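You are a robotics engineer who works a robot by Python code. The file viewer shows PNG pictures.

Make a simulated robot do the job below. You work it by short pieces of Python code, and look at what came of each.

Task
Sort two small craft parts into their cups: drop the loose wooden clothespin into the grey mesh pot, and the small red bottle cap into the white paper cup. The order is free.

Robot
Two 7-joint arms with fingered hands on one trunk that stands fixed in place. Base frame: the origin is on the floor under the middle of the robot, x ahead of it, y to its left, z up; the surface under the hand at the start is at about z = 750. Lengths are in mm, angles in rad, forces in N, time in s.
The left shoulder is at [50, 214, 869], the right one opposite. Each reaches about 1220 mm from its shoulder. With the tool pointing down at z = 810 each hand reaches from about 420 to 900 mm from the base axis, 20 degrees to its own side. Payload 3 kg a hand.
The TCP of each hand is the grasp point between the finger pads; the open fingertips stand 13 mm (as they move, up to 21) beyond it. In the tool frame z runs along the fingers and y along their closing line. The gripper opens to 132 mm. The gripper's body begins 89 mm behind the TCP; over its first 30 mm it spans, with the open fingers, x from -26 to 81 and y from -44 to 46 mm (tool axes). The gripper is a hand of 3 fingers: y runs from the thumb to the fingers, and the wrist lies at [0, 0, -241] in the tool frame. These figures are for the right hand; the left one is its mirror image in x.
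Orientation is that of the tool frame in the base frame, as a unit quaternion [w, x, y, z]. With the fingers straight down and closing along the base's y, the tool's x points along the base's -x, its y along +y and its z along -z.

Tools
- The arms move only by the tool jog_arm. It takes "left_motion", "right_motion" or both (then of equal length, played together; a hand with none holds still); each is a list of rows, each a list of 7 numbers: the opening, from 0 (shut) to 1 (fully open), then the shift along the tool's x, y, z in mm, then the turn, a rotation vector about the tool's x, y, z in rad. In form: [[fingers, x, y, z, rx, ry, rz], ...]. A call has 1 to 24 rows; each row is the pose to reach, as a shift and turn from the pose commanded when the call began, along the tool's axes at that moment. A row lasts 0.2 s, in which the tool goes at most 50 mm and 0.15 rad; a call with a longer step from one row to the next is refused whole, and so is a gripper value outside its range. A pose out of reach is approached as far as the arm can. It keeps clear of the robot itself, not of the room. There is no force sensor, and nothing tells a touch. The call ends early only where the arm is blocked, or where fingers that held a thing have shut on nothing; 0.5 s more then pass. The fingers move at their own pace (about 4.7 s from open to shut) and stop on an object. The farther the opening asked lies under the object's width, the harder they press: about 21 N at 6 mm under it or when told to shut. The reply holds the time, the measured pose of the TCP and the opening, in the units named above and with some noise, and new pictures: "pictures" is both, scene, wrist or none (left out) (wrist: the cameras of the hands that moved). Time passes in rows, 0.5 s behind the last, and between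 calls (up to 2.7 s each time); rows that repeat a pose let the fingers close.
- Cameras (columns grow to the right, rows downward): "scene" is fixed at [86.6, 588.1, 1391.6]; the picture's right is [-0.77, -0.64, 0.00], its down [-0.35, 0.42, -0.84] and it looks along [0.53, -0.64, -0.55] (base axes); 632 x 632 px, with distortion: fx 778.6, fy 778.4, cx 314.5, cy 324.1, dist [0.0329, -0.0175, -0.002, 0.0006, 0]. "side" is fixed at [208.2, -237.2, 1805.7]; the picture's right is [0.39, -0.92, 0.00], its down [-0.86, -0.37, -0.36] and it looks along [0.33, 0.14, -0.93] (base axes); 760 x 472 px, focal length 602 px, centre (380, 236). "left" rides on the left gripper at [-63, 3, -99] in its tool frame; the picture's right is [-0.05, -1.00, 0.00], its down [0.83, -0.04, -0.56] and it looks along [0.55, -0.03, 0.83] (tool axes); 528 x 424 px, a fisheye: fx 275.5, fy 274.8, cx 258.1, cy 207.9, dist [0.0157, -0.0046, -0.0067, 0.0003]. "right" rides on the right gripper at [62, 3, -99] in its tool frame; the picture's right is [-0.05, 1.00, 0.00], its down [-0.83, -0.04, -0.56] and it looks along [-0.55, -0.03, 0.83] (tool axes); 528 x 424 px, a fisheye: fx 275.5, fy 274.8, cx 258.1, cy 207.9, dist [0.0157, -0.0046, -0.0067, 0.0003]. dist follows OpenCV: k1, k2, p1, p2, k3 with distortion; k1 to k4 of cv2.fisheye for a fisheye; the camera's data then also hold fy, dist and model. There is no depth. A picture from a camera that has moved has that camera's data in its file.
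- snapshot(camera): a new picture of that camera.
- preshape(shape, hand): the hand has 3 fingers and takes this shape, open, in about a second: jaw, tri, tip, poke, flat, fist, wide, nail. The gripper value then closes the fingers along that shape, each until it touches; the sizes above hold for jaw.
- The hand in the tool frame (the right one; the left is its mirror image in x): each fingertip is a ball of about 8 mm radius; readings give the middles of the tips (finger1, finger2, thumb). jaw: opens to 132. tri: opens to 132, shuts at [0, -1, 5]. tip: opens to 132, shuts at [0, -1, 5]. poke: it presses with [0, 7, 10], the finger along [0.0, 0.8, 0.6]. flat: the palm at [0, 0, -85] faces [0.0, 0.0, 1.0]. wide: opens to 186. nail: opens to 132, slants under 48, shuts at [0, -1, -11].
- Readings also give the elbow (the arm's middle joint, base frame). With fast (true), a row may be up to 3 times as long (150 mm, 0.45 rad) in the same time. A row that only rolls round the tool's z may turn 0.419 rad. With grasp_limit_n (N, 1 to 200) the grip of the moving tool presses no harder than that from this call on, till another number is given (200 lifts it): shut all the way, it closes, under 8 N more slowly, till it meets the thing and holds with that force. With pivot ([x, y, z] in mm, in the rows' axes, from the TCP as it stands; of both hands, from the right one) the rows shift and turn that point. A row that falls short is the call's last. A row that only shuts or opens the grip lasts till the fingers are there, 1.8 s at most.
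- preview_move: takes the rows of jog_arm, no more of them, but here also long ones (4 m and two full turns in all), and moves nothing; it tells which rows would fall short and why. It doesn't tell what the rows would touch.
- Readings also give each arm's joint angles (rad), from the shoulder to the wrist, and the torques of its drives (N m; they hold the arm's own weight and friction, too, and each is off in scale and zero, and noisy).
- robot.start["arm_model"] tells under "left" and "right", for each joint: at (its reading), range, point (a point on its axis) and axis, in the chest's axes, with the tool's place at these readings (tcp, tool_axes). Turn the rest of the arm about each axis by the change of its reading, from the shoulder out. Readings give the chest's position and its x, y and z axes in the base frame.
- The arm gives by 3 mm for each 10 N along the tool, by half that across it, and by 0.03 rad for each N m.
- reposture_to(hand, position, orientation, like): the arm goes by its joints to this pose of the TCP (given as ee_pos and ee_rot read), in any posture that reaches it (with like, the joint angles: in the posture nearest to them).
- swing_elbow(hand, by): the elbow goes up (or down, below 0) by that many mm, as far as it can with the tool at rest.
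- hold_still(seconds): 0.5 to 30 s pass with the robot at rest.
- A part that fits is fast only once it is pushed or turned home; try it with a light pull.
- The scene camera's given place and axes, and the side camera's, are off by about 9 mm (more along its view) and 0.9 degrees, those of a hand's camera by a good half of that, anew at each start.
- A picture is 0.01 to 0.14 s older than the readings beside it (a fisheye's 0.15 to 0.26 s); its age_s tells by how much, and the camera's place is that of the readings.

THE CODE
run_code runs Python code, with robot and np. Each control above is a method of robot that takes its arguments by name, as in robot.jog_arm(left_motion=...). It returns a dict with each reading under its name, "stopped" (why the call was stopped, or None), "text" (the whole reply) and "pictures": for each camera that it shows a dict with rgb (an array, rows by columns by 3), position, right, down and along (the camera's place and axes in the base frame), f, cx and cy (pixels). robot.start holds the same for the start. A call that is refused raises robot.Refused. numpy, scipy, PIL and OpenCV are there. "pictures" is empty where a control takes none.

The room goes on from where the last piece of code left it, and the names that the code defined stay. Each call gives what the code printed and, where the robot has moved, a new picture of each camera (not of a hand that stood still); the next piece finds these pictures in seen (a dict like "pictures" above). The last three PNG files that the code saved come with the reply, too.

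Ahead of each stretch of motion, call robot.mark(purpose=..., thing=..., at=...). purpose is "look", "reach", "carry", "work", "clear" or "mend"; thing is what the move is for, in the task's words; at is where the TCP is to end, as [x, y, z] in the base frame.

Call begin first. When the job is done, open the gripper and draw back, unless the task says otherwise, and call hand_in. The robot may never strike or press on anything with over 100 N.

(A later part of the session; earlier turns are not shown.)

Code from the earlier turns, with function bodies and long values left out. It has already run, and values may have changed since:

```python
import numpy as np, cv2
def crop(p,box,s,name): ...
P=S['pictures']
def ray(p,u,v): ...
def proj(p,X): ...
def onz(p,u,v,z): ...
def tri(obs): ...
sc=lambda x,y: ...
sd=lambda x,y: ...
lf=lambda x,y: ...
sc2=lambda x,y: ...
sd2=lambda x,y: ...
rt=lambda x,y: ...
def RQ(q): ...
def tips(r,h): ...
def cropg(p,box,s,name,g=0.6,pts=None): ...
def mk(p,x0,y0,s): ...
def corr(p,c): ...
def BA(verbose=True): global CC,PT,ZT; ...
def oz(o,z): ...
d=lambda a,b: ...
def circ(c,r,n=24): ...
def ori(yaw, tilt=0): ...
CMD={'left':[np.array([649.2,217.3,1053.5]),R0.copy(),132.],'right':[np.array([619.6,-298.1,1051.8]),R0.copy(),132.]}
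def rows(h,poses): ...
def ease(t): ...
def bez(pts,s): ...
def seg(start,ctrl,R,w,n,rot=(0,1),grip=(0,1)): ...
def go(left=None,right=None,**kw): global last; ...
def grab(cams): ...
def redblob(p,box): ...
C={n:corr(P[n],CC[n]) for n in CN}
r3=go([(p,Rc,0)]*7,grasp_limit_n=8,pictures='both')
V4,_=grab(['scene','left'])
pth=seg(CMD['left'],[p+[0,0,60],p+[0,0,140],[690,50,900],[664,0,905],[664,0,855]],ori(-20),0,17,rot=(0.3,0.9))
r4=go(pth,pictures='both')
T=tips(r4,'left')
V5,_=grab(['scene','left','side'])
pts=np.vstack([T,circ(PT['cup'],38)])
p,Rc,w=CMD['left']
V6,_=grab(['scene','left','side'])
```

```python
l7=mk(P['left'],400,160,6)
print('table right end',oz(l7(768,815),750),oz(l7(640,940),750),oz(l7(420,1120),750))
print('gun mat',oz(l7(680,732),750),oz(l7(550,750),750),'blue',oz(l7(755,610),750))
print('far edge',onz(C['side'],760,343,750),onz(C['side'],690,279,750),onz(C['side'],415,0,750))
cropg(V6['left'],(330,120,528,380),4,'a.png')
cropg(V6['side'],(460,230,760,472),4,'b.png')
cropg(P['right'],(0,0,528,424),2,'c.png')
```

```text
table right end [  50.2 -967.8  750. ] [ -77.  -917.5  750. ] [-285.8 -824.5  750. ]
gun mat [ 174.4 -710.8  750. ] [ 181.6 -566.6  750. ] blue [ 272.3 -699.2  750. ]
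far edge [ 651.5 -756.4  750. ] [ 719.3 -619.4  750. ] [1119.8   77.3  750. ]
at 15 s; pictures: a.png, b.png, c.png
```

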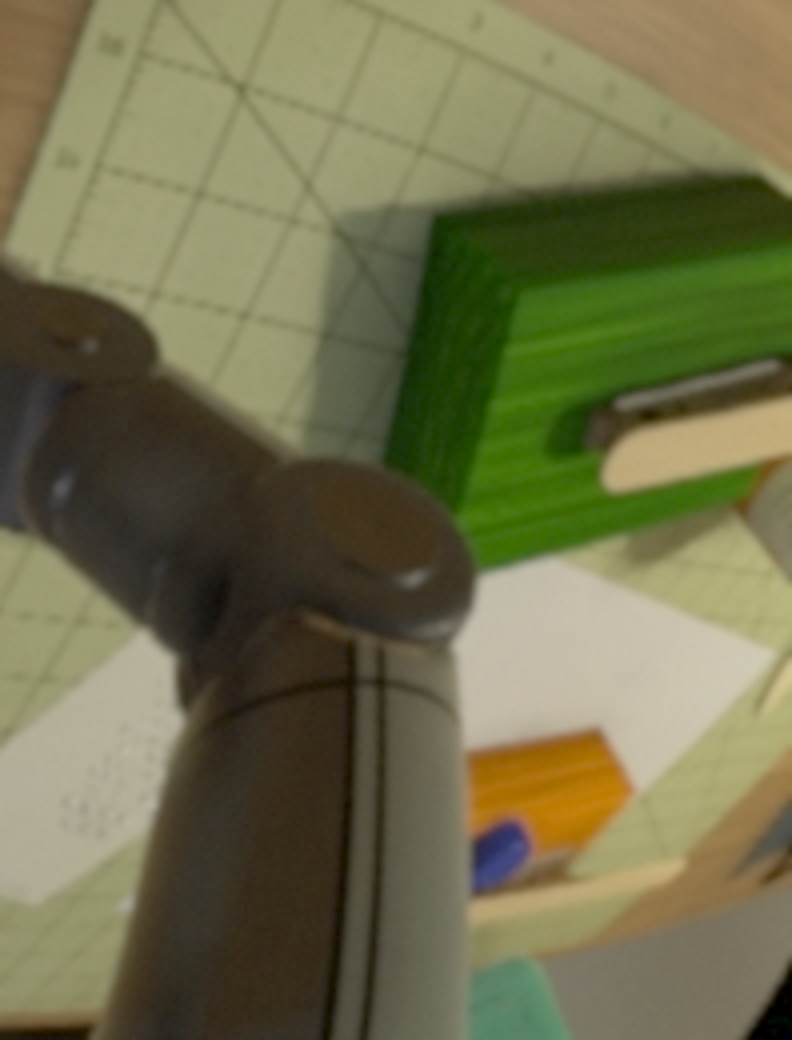

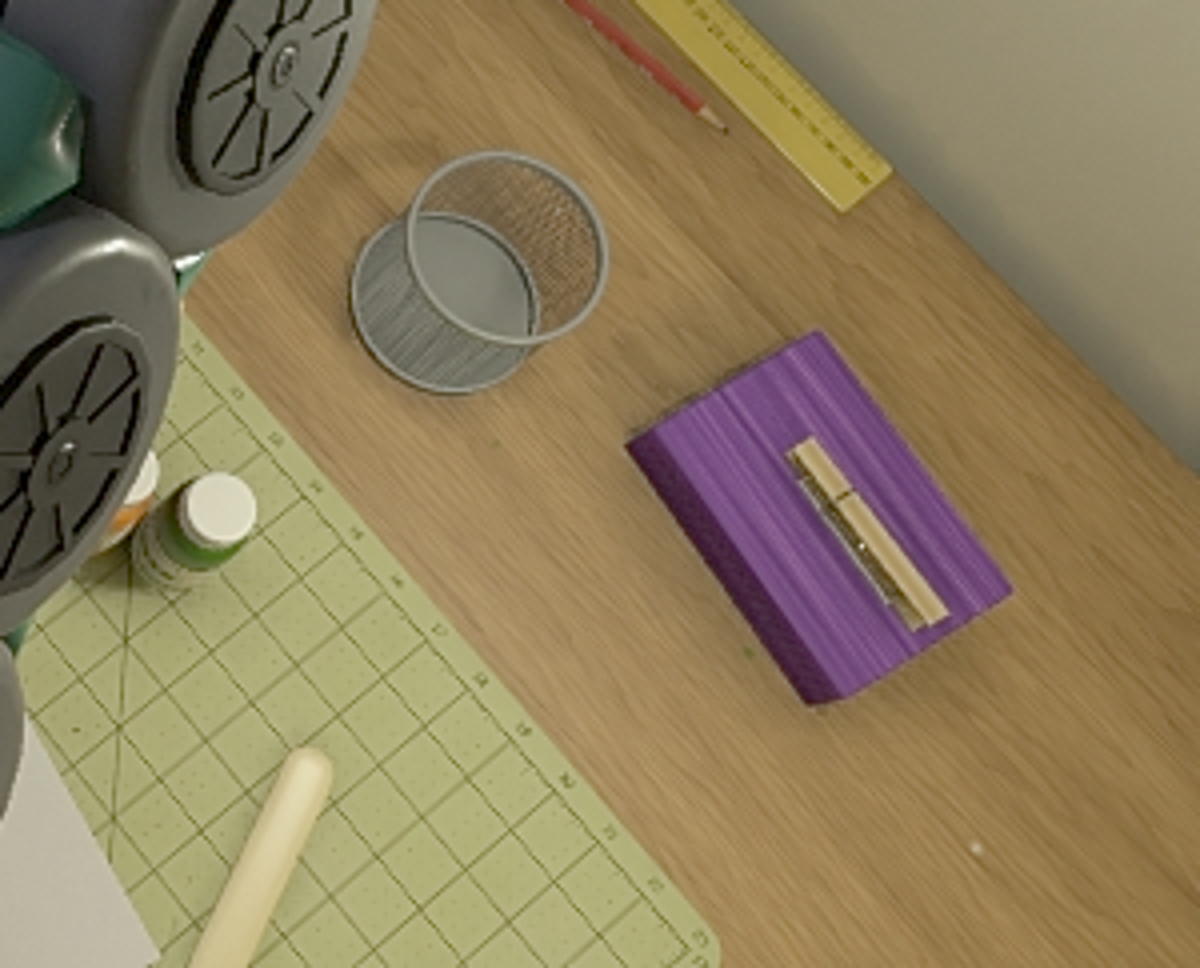

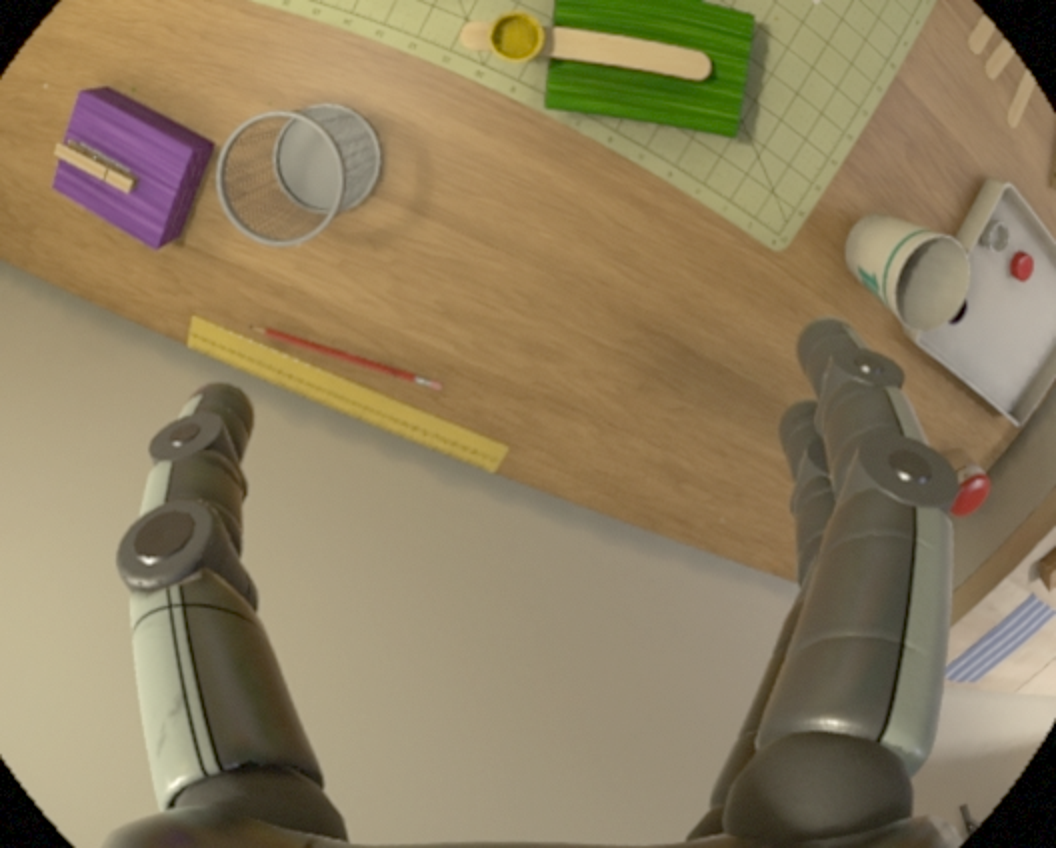

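```python
robot.mark(purpose='reach',thing='loose wooden clothespin',at=[541,237,765])
p=CMD['left'][0]
pth=seg(CMD['left'],[p+[0,0,35],[610,100,885],[541,236.8,875],[541,236.8,800]],ori(-5.3),30,13,rot=(0.1,0.85),grip=(0.3,0.37))
print(np.array([p[0] for p in pth]))
r6=go(pth,pictures='both')
T=tips(r6,'left');print(T)
V7,_=grab(['scene','left','side'])
pts=np.vstack([T,PT['pinhead'],PT['pintail']])
cropg(V7['scene'],(120,450,260,590),6,'a.png',pts=proj(C['scene'],pts))
cropg(V7['side'],(170,130,290,240),7,'b.png',pts=proj(C['side'],pts))
cropg(V7['left'],(130,50,390,290),4,'c.png',pts=proj(corr(V7['left'],CC['left']),pts))
```

```text
[[663.6   0.7 859.4]
 [659.4   8.5 868.8]
 [650.1  26.1 875.5]
 [637.2  50.6 878.7]
 [621.9  79.7 879. ]
 [605.2 111.7 876.5]
 [588.3 144.4 871.1]
 [572.2 175.6 862.5]
 [558.3 202.8 850.3]
 [548.  223.1 834.5]
 [542.5 233.8 817.2]
 [541.1 236.6 804.5]
 [541.  236.8 800. ]]
stopped: None
time: 18.2
left_ee_pos: [541.2, 235.7, 799.0]
left_ee_rot: [-0.001, 0.045, 0.999, -0.002]
left_gripper_width: 30.6
left_shape: jaw
left_fingertips: [[-11.6, 23.6, 5.5], [12.6, 22.4, 4.5], [0.2, -24.0, 4.0]]
left_joint angles: [0.052, 0.182, -0.007, 0.497, 0.028, 0.204, 1.415]
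left_joint torques: [0.68, -15.64, 0.81, -2.43, -0.03, -0.31, -0.09]
left_elbow: [417.6, 229.5, 1301.7]
right_ee_pos: [619.6, -298.3, 1051.4]
right_ee_rot: [0.0, 0.0, 1.0, -0.001]
right_gripper_width: 132.0
right_shape: jaw
right_fingertips: [[11.3, 73.3, 5.5], [-11.7, 73.9, 5.2], [-0.4, -75.0, 4.8]]
right_joint angles: [0.522, 0.148, -0.26, 0.267, 0.466, 0.525, -1.85]
right_joint torques: [-1.24, -16.39, 5.6, -2.08, -0.1, 0.03, 0.01]
right_elbow: [386.0, -229.1, 1395.1]
left joints allow a turn about the tool's z of: [5.061, -2.094]
chest position: [-0.9, -0.7, 953.3]
chest axes: [[1.0, 0.0, 0.0], [0.0, 1.0, 0.0], [0.0, 0.0, 1.0]]
[[554.9 258.1 793.4]
 [530.7 259.1 794.4]
 [538.8 211.8 795.1]]
at 18 s; pictures: scene, left, side, a.png, b.png, c.png
```

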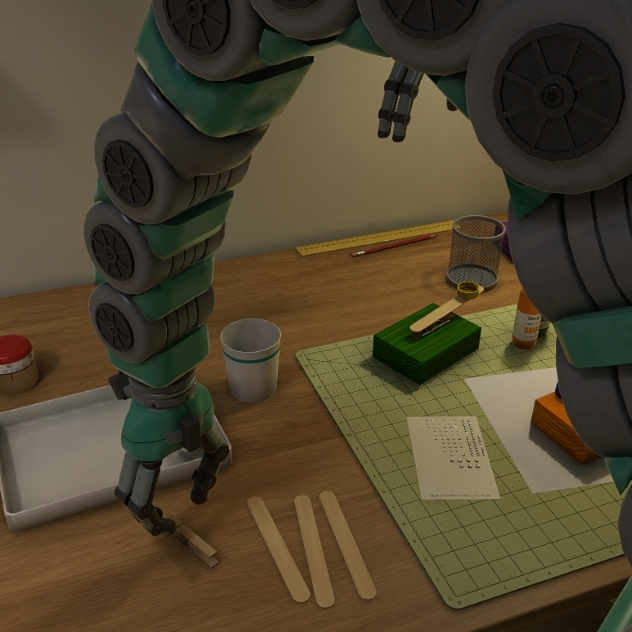

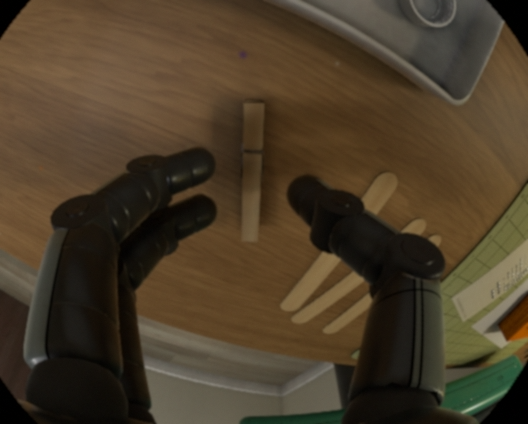

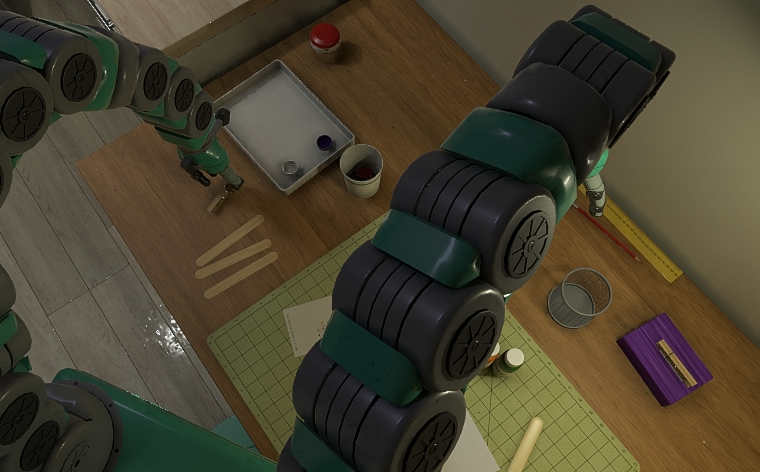

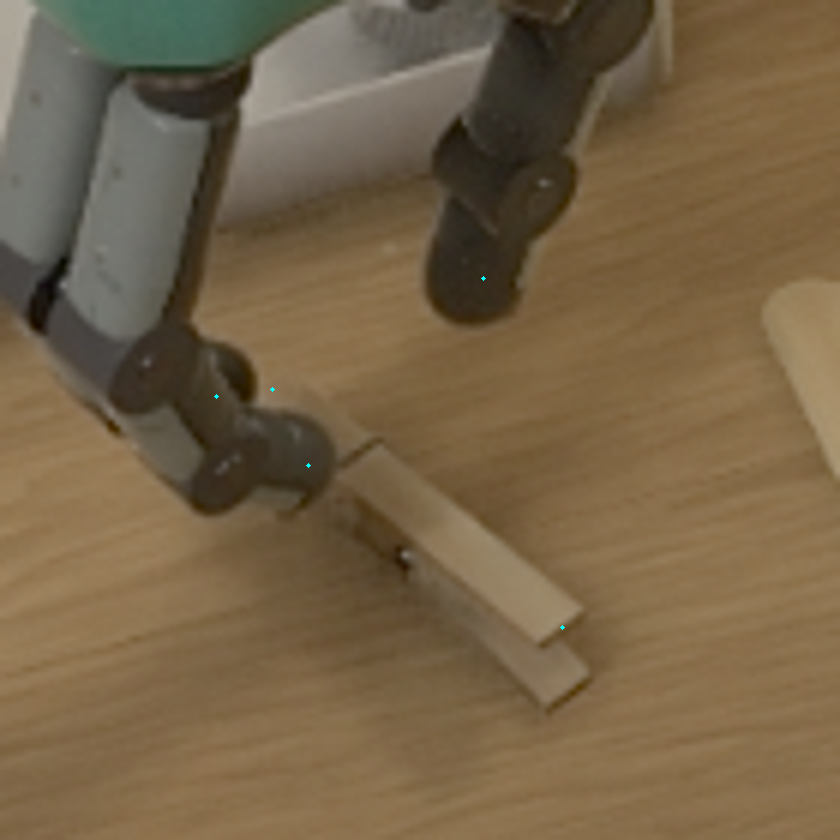

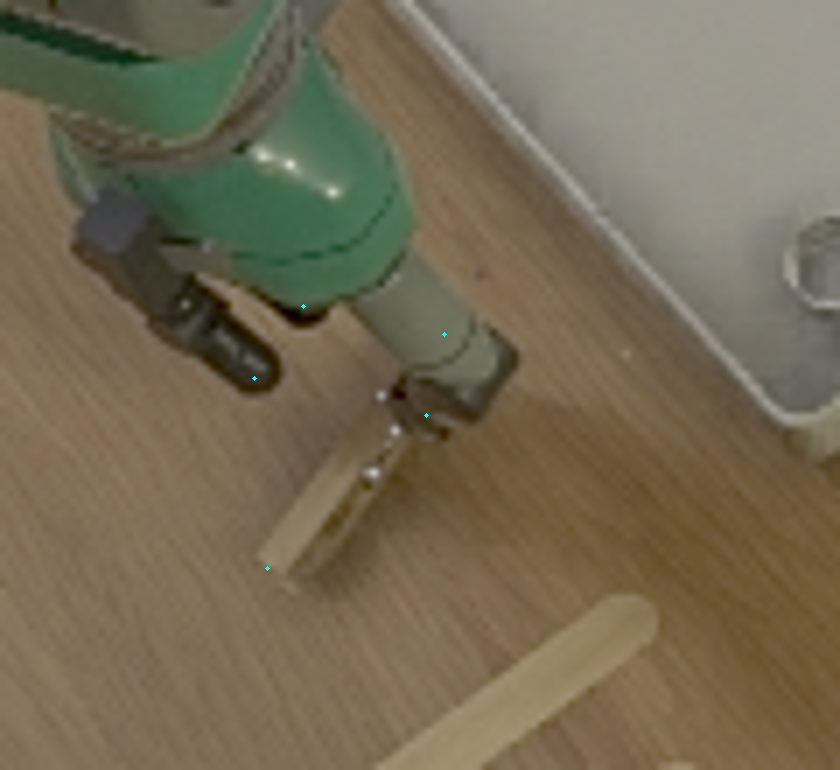

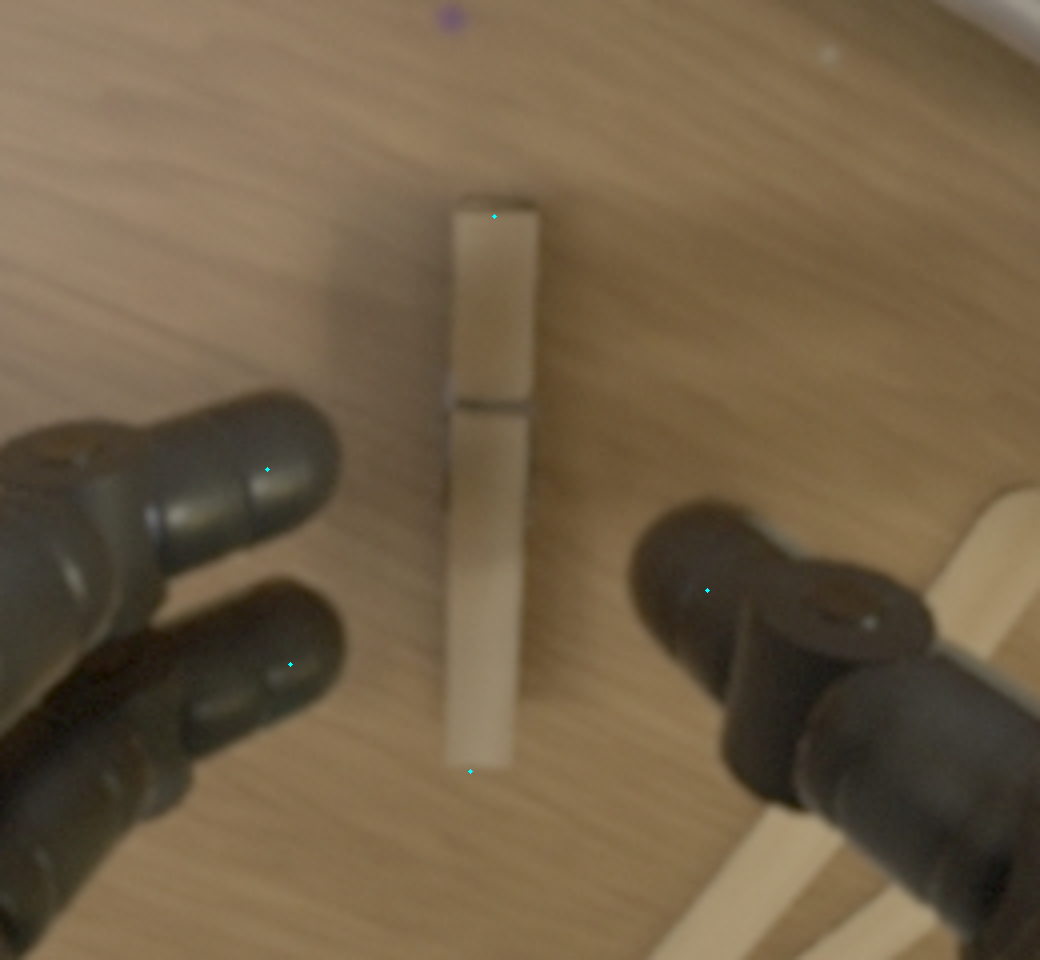

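```python
g=np.array([541.5,237.2,765.6])
pth=seg(CMD['left'],[g],ori(-4.8),30,6)
pth+=[(g,ori(-4.8),0)]*2
r7=go(pth,grasp_limit_n=10,pictures='both')
T=tips(r7,'left');print(T)
V8,_=grab(['scene','left','side'])
pts=np.vstack([T,PT['pinhead'],PT['pintail']])
cropg(V8['scene'],(120,450,260,590),6,'a.png',pts=proj(C['scene'],pts))
cropg(V8['left'],(130,70,390,310),4,'c.png',pts=proj(corr(V8['left'],CC['left']),pts))
```

```text
stopped: None
time: 21.3
left_ee_pos: [544.0, 236.3, 765.7]
left_ee_rot: [-0.001, 0.04, 0.999, -0.002]
left_gripper_width: 6.8
left_shape: jaw
left_fingertips: [[-12.2, 13.1, 4.7], [12.2, 12.0, 5.5], [0.4, -10.3, 4.6]]
left_joint angles: [0.052, 0.202, -0.01, 0.501, 0.037, 0.176, 1.415]
left_joint torques: [0.39, -15.56, 0.67, -1.86, -0.11, -0.1, -0.06]
left_elbow: [430.8, 231.2, 1274.4]
right_ee_pos: [619.5, -298.3, 1051.4]
right_ee_rot: [0.0, 0.0, 1.0, -0.001]
right_gripper_width: 132.0
right_shape: jaw
right_fingertips: [[11.3, 73.3, 5.5], [-11.7, 73.9, 5.2], [-0.4, -75.0, 4.8]]
right_joint angles: [0.522, 0.148, -0.26, 0.267, 0.466, 0.525, -1.85]
right_joint torques: [-1.15, -16.68, 6.26, -2.22, -0.09, -0.06, 0.09]
right_elbow: [386.0, -229.1, 1395.1]
left joints allow a turn about the tool's z of: [5.061, -2.094]
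chest position: [-0.9, -0.7, 953.3]
chest axes: [[1.0, 0.0, 0.0], [0.0, 1.0, 0.0], [0.0, 0.0, 1.0]]
[[557.2 248.4 760.9]
 [532.8 249.2 760.2]
 [542.8 226.  761.1]]
at 21 s; pictures: scene, left, side, a.png, c.png
```

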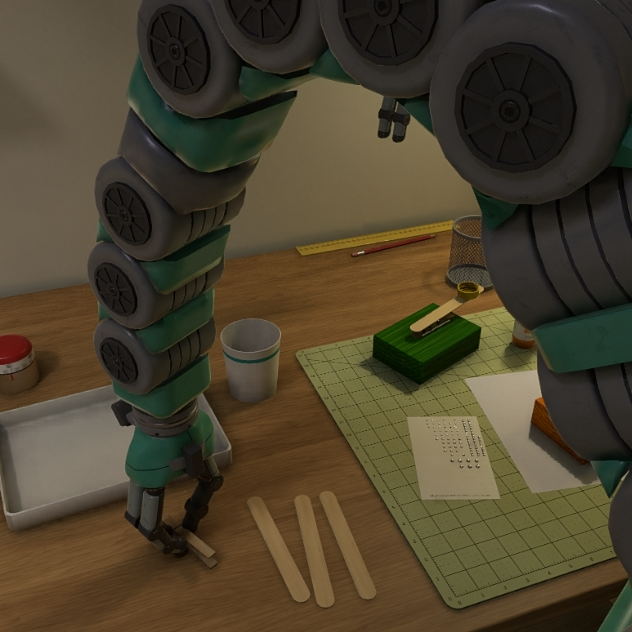

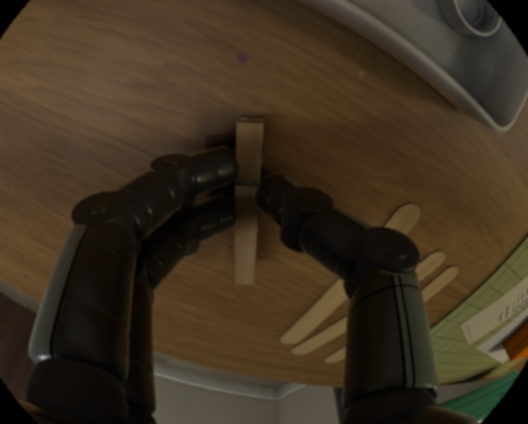

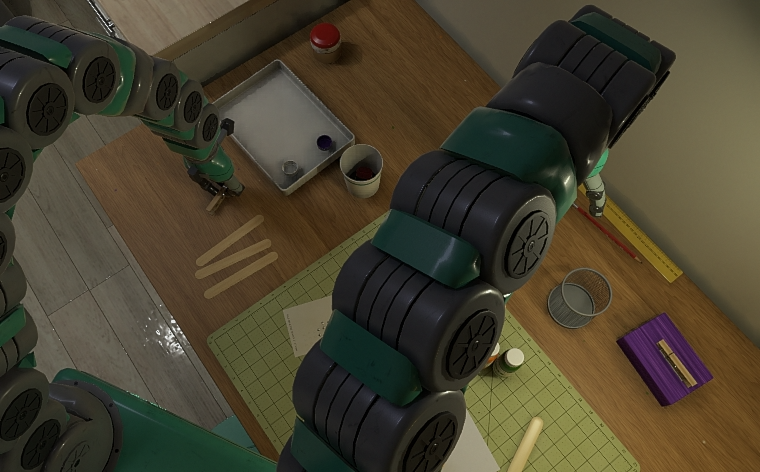

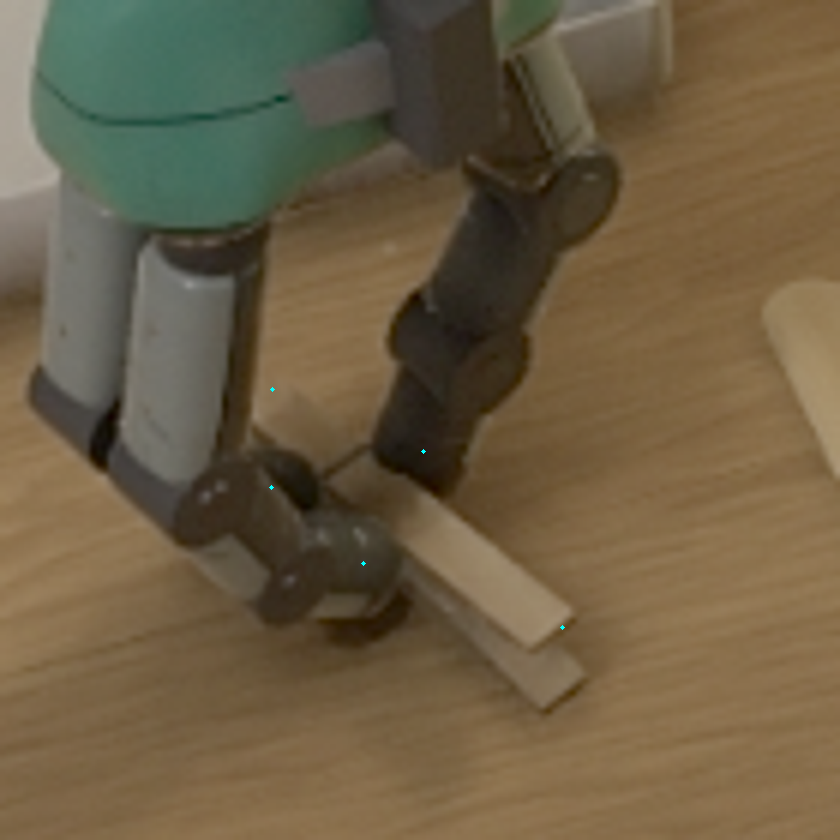

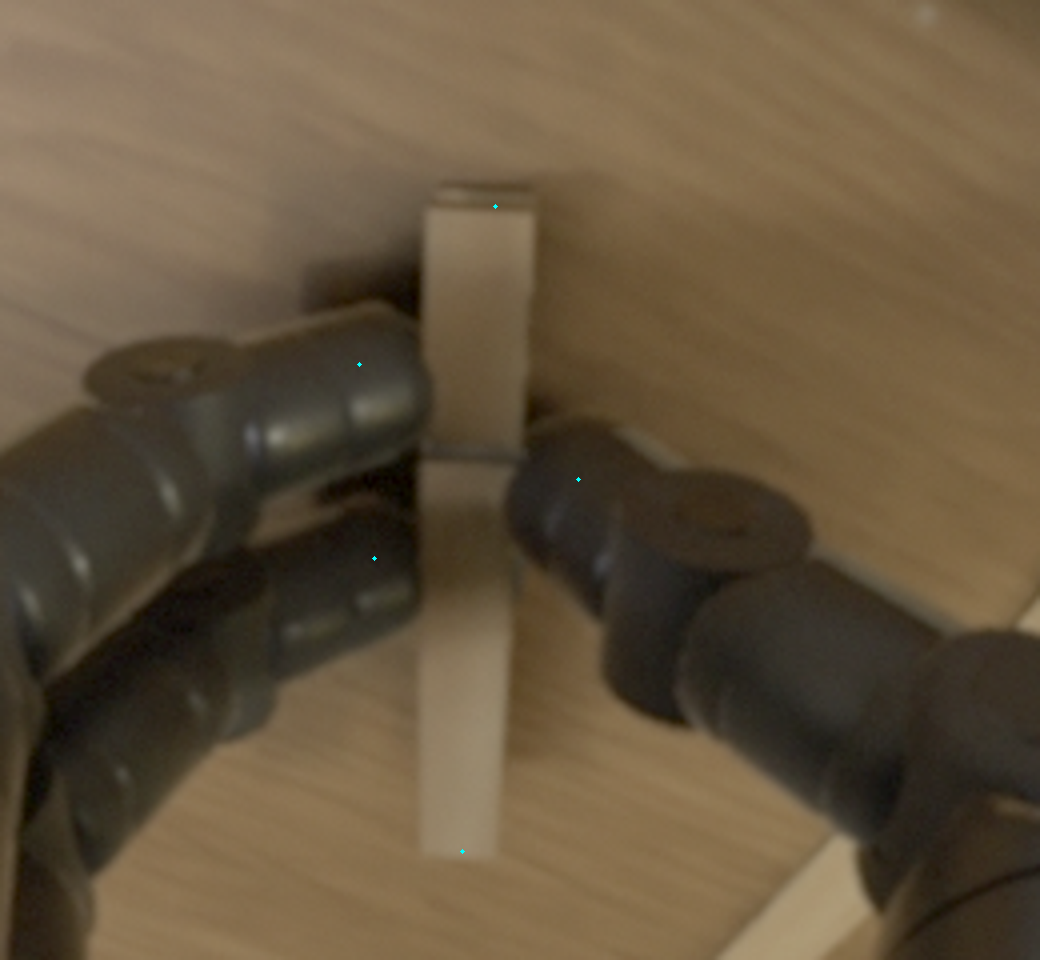

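```python
_e=ease
def trap(t,a=0.28):
    v=1/(1-a)
    return v*t*t/(2*a) if t<a else (1-v*(1-t)**2/(2*a) if t>1-a else v*(t-a/2))
ease=trap
p=CMD['left'][0]; pot=PT['pot']
up=np.array([pot[0],pot[1],925])
Lp=seg(CMD['left'],[p+[0,0,110],p+[0,0,220],[580,-150,950],up+[-5,25,45],up],ori(-50,68),0,24,rot=(0.2,0.95))
Rp=seg(CMD['right'],[[580,-530,1052],[380,-690,1052]],ori(-42),132,17); Rp+=[Rp[-1]]*7
ease=_e
A=np.array([q[0] for q in Lp]); print(A); print(np.linalg.norm(np.diff(A,axis=0),axis=1).max())
print(robot.preview_move(left_motion=rows('left',Lp),right_motion=rows('right',Rp))['text'])
```

```text
[[ 541.5  237.2  769. ]
 [ 541.5  237.1  779. ]
 [ 541.6  236.6  795.8]
 [ 541.8  233.8  819.1]
 [ 542.7  224.6  847.8]
 [ 544.6  203.1  877.6]
 [ 547.6  168.   902.7]
 [ 551.1  126.6  920. ]
 [ 554.5   83.2  931.9]
 [ 557.8   39.   940.2]
 [ 561.1   -5.7  946.1]
 [ 564.2  -50.5  950.2]
 [ 567.1  -95.4  952.9]
 [ 570.  -140.5  954.6]
 [ 572.7 -185.5  955.3]
 [ 575.2 -230.6  955.1]
 [ 577.6 -275.6  954. ]
 [ 579.7 -318.9  951.8]
 [ 581.4 -355.7  948.8]
 [ 582.8 -385.6  944.7]
 [ 583.9 -408.5  939.7]
 [ 584.9 -424.1  933.7]
 [ 585.6 -432.1  927.7]
 [ 585.9 -434.   925. ]]
45.13098980705764
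every row is in reach
left fingertips at the last pose, as now bent (base frame): [[602.0, -433.0, 934.0], [597.0, -426.0, 912.0], [581.0, -444.0, 924.0]]
right fingertips at the last pose, as now bent (base frame): [[421.0, -627.0, 1048.0], [438.0, -643.0, 1048.0], [330.0, -746.0, 1049.0]]
at 21 s; pictures: scene, side
```

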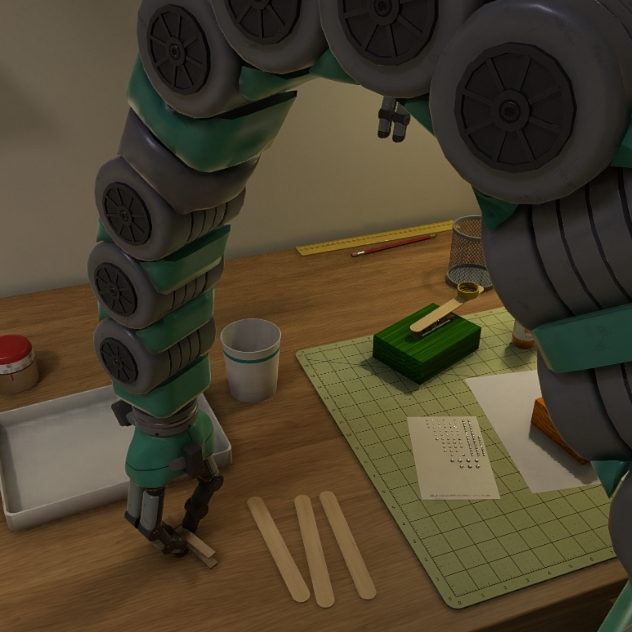

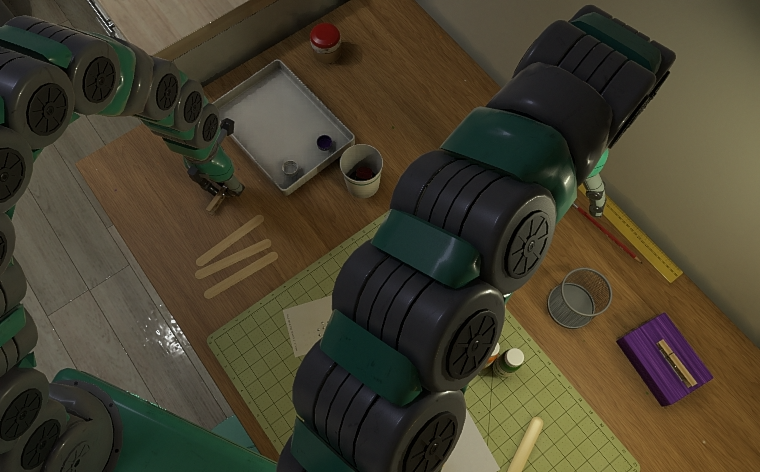

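```python
robot.mark(purpose='carry',thing='loose wooden clothespin',at=[586,-434,870])
r8=go(Lp,Rp,pictures='both')
T=tips(r8,'left');print(T)
V9,_=grab(['scene','left','side'])
def pinpts(r): return np.array(r['left_ee_pos'])+np.array([[-31,1,3],[-31,1,15],[51,1,-2.5],[51,1,15.5]])@RQ(r['left_ee_rot']).T
pts=np.vstack([T,circ(pot,40),pinpts(r8)])
cropg(V9['scene'],(410,110,570,310),5,'a.png',pts=proj(C['scene'],pts))
cropg(V9['side'],(490,220,650,380),6,'b.png',pts=proj(C['side'],pts))
cropg(V9['left'],(110,90,410,424),3,'c.png',pts=proj(corr(V9['left'],CC['left']),pts))
```

```text
stopped: None
time: 26.4
left_ee_pos: [585.8, -435.7, 925.2]
left_ee_rot: [0.505, 0.349, 0.753, -0.236]
left_gripper_width: 6.6
left_shape: jaw
left_fingertips: [[-12.5, 12.3, 5.1], [12.2, 12.0, 5.5], [0.4, -10.3, 4.6]]
left_joint angles: [-0.956, 0.258, 0.096, 0.449, 0.014, -0.204, 1.417]
left_joint torques: [0.47, -19.99, -0.67, -4.65, -0.18, -0.92, -0.07]
left_elbow: [332.4, -104.7, 1231.5]
right_ee_pos: [379.3, -690.5, 1055.6]
right_ee_rot: [0.001, 0.357, 0.934, 0.001]
right_gripper_width: 132.0
right_shape: jaw
right_fingertips: [[11.3, 73.3, 5.5], [-11.7, 73.9, 5.2], [-0.4, -75.0, 4.8]]
right_joint angles: [1.049, 0.164, -0.058, 0.279, 0.105, 0.51, -1.841]
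right_joint torques: [-1.19, -18.68, 2.45, -2.44, -0.06, -0.1, 0.02]
right_elbow: [247.3, -485.0, 1409.3]
left joints allow a turn about the tool's z of: [5.411, -2.269]
right joints allow a turn about the tool's z of: [4.887, -1.222]
chest position: [-0.9, -0.7, 953.3]
chest axes: [[1.0, 0.0, 0.0], [0.0, 1.0, 0.0], [0.0, 0.0, 1.0]]
[[ 601.3 -435.   934.8]
 [ 595.2 -428.4  911.8]
 [ 580.6 -445.5  923.1]]
at 26 s; pictures: scene, right, left, side, a.png, b.png, c.png
```

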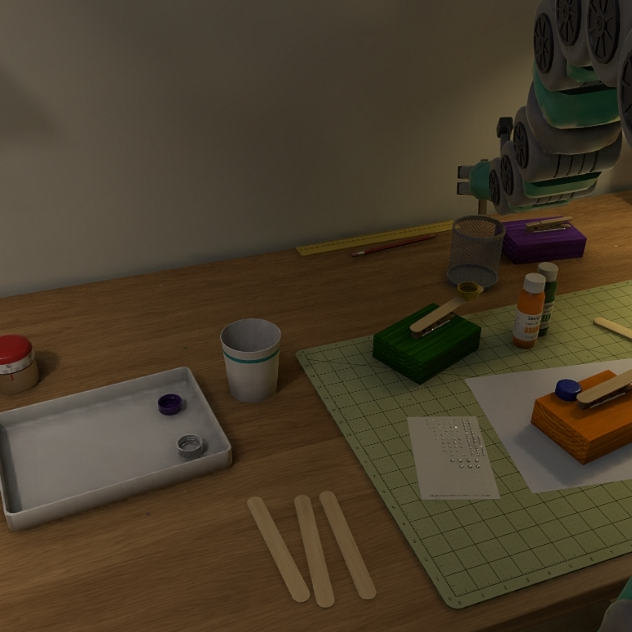

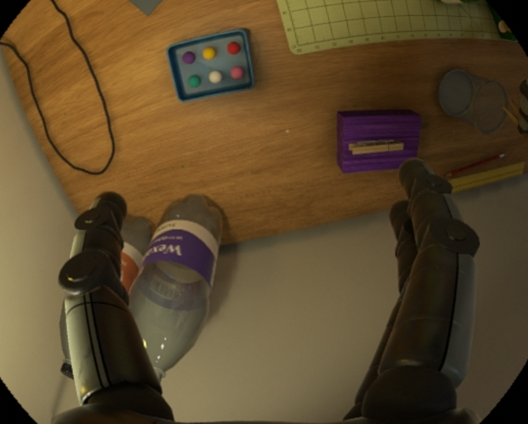

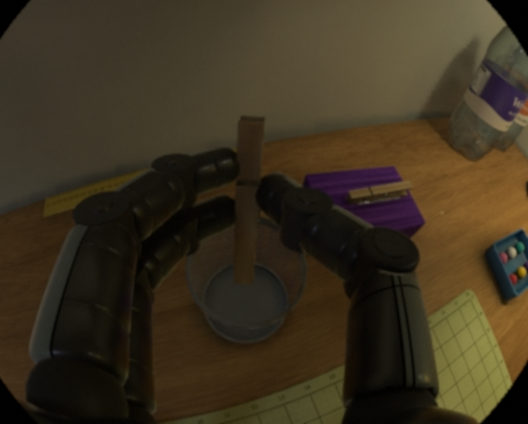

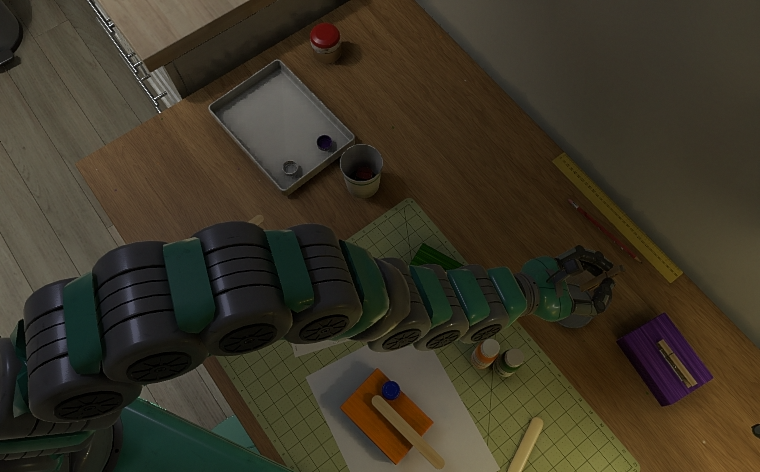

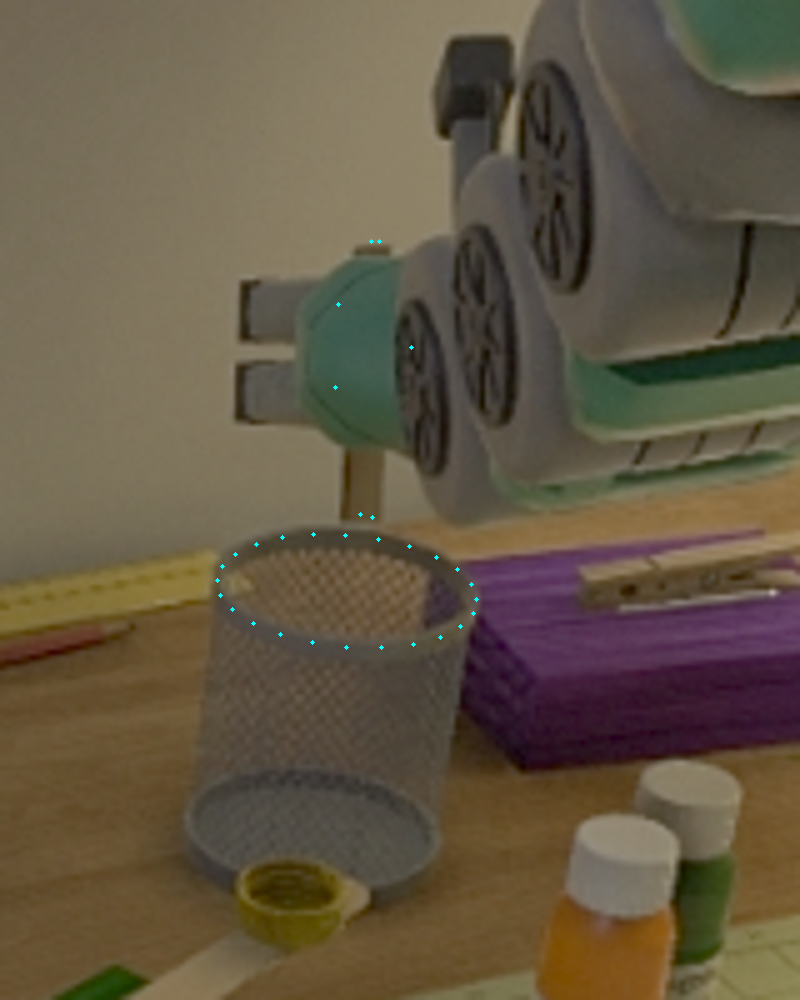

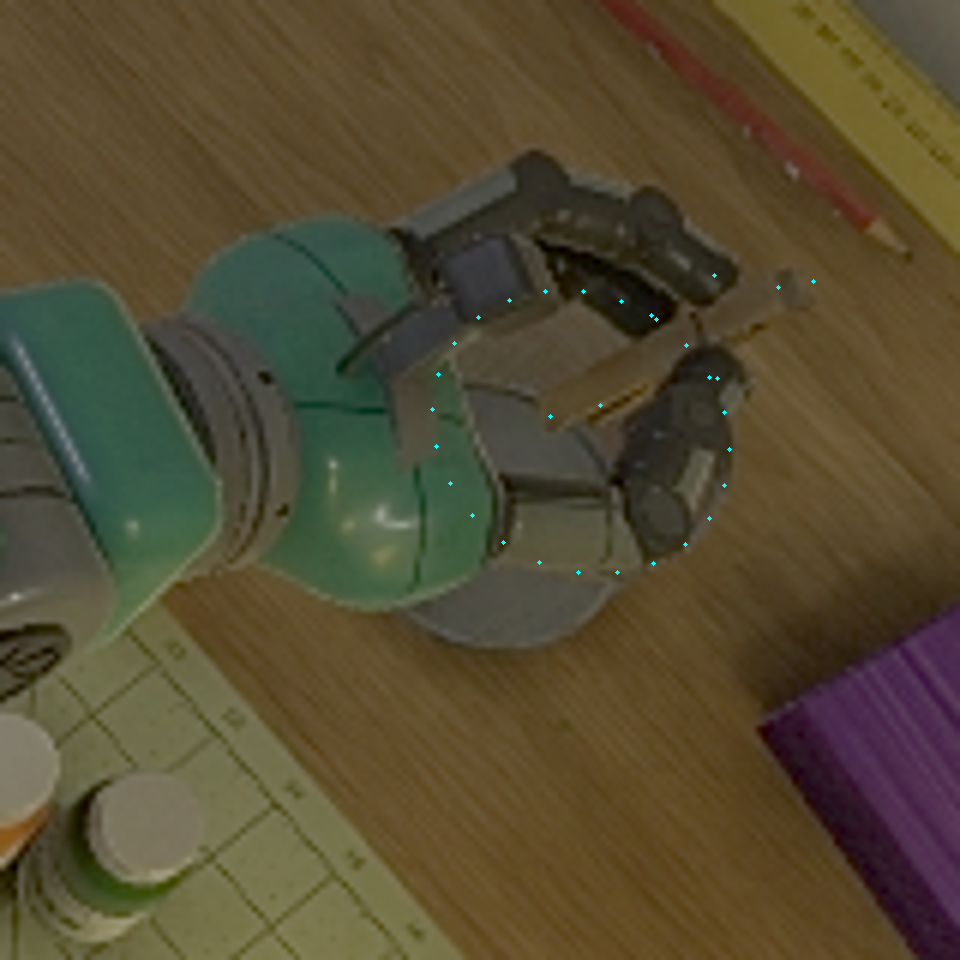

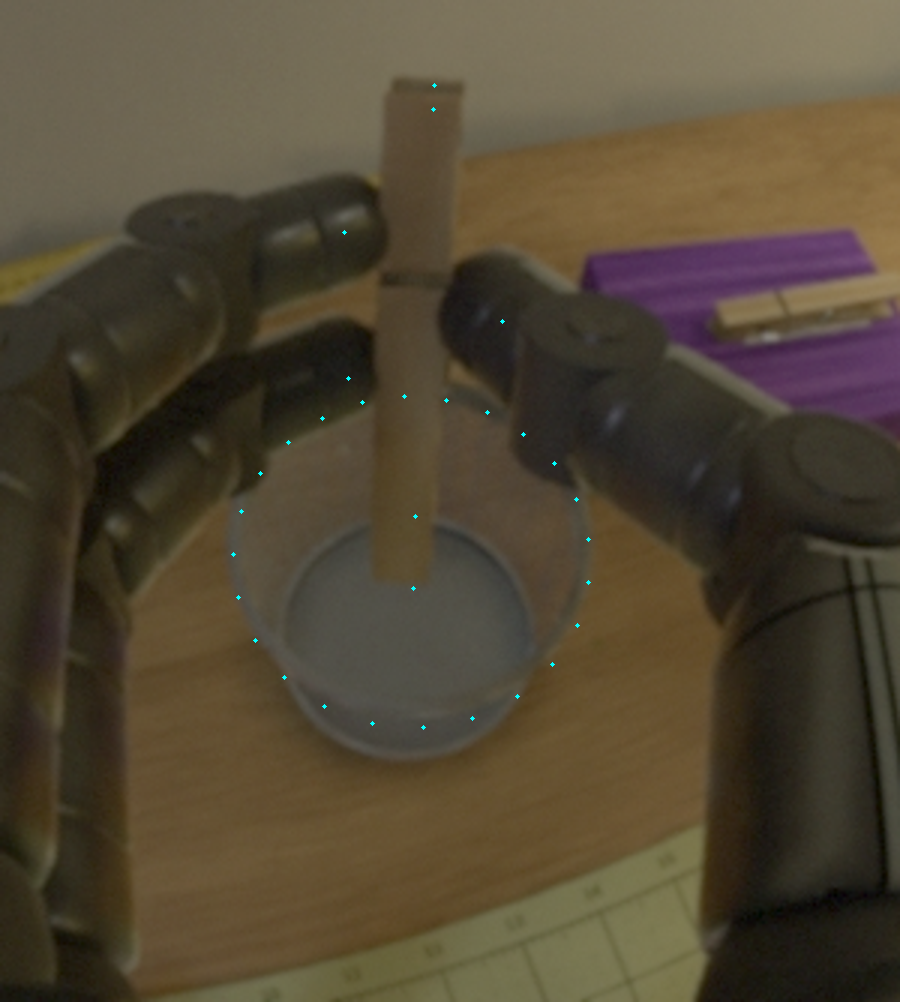

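```python
r9=go(seg(CMD['left'],[[586.5,-434.3,875]],ori(-50,68),0,6),pictures='both')
T=tips(r9,'left');print(T)
V10,_=grab(['scene','left','side','right'])
pts=np.vstack([T,pinpts(r9)])
cropg(V10['scene'],(410,130,600,330),5,'a.png')
cropg(V10['right'],(400,30,528,170),7,'b.png')
cropg(V10['left'],(110,90,410,424),3,'c.png')
```

```text
stopped: None
time: 27.9
left_ee_pos: [587.8, -435.0, 872.5]
left_ee_rot: [0.506, 0.349, 0.753, -0.236]
left_gripper_width: 6.6
left_shape: jaw
left_fingertips: [[-12.5, 12.3, 5.1], [12.2, 12.0, 5.5], [0.4, -10.3, 4.6]]
left_joint angles: [-0.949, 0.29, 0.091, 0.45, -0.014, -0.237, 1.456]
left_joint torques: [0.14, -19.94, -0.54, -4.0, -0.14, -0.85, -0.1]
left_elbow: [345.8, -118.2, 1189.6]
right_ee_pos: [379.3, -690.5, 1055.6]
right_ee_rot: [0.001, 0.357, 0.934, 0.001]
right_gripper_width: 132.0
right_shape: jaw
right_fingertips: [[11.3, 73.3, 5.5], [-11.7, 73.9, 5.2], [-0.4, -75.0, 4.8]]
right_joint angles: [1.049, 0.164, -0.058, 0.279, 0.105, 0.51, -1.841]
right_joint torques: [-0.98, -18.39, 2.28, -2.43, -0.07, -0.11, 0.08]
right_elbow: [247.3, -485.0, 1409.3]
left joints allow a turn about the tool's z of: [5.236, -2.094]
chest position: [-0.9, -0.7, 953.3]
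chest axes: [[1.0, 0.0, 0.0], [0.0, 1.0, 0.0], [0.0, 0.0, 1.0]]
[[ 603.3 -434.3  882.1]
 [ 597.3 -427.7  859.1]
 [ 582.6 -444.8  870.4]]
at 28 s; pictures: scene, left, side, a.png, b.png, c.png
```

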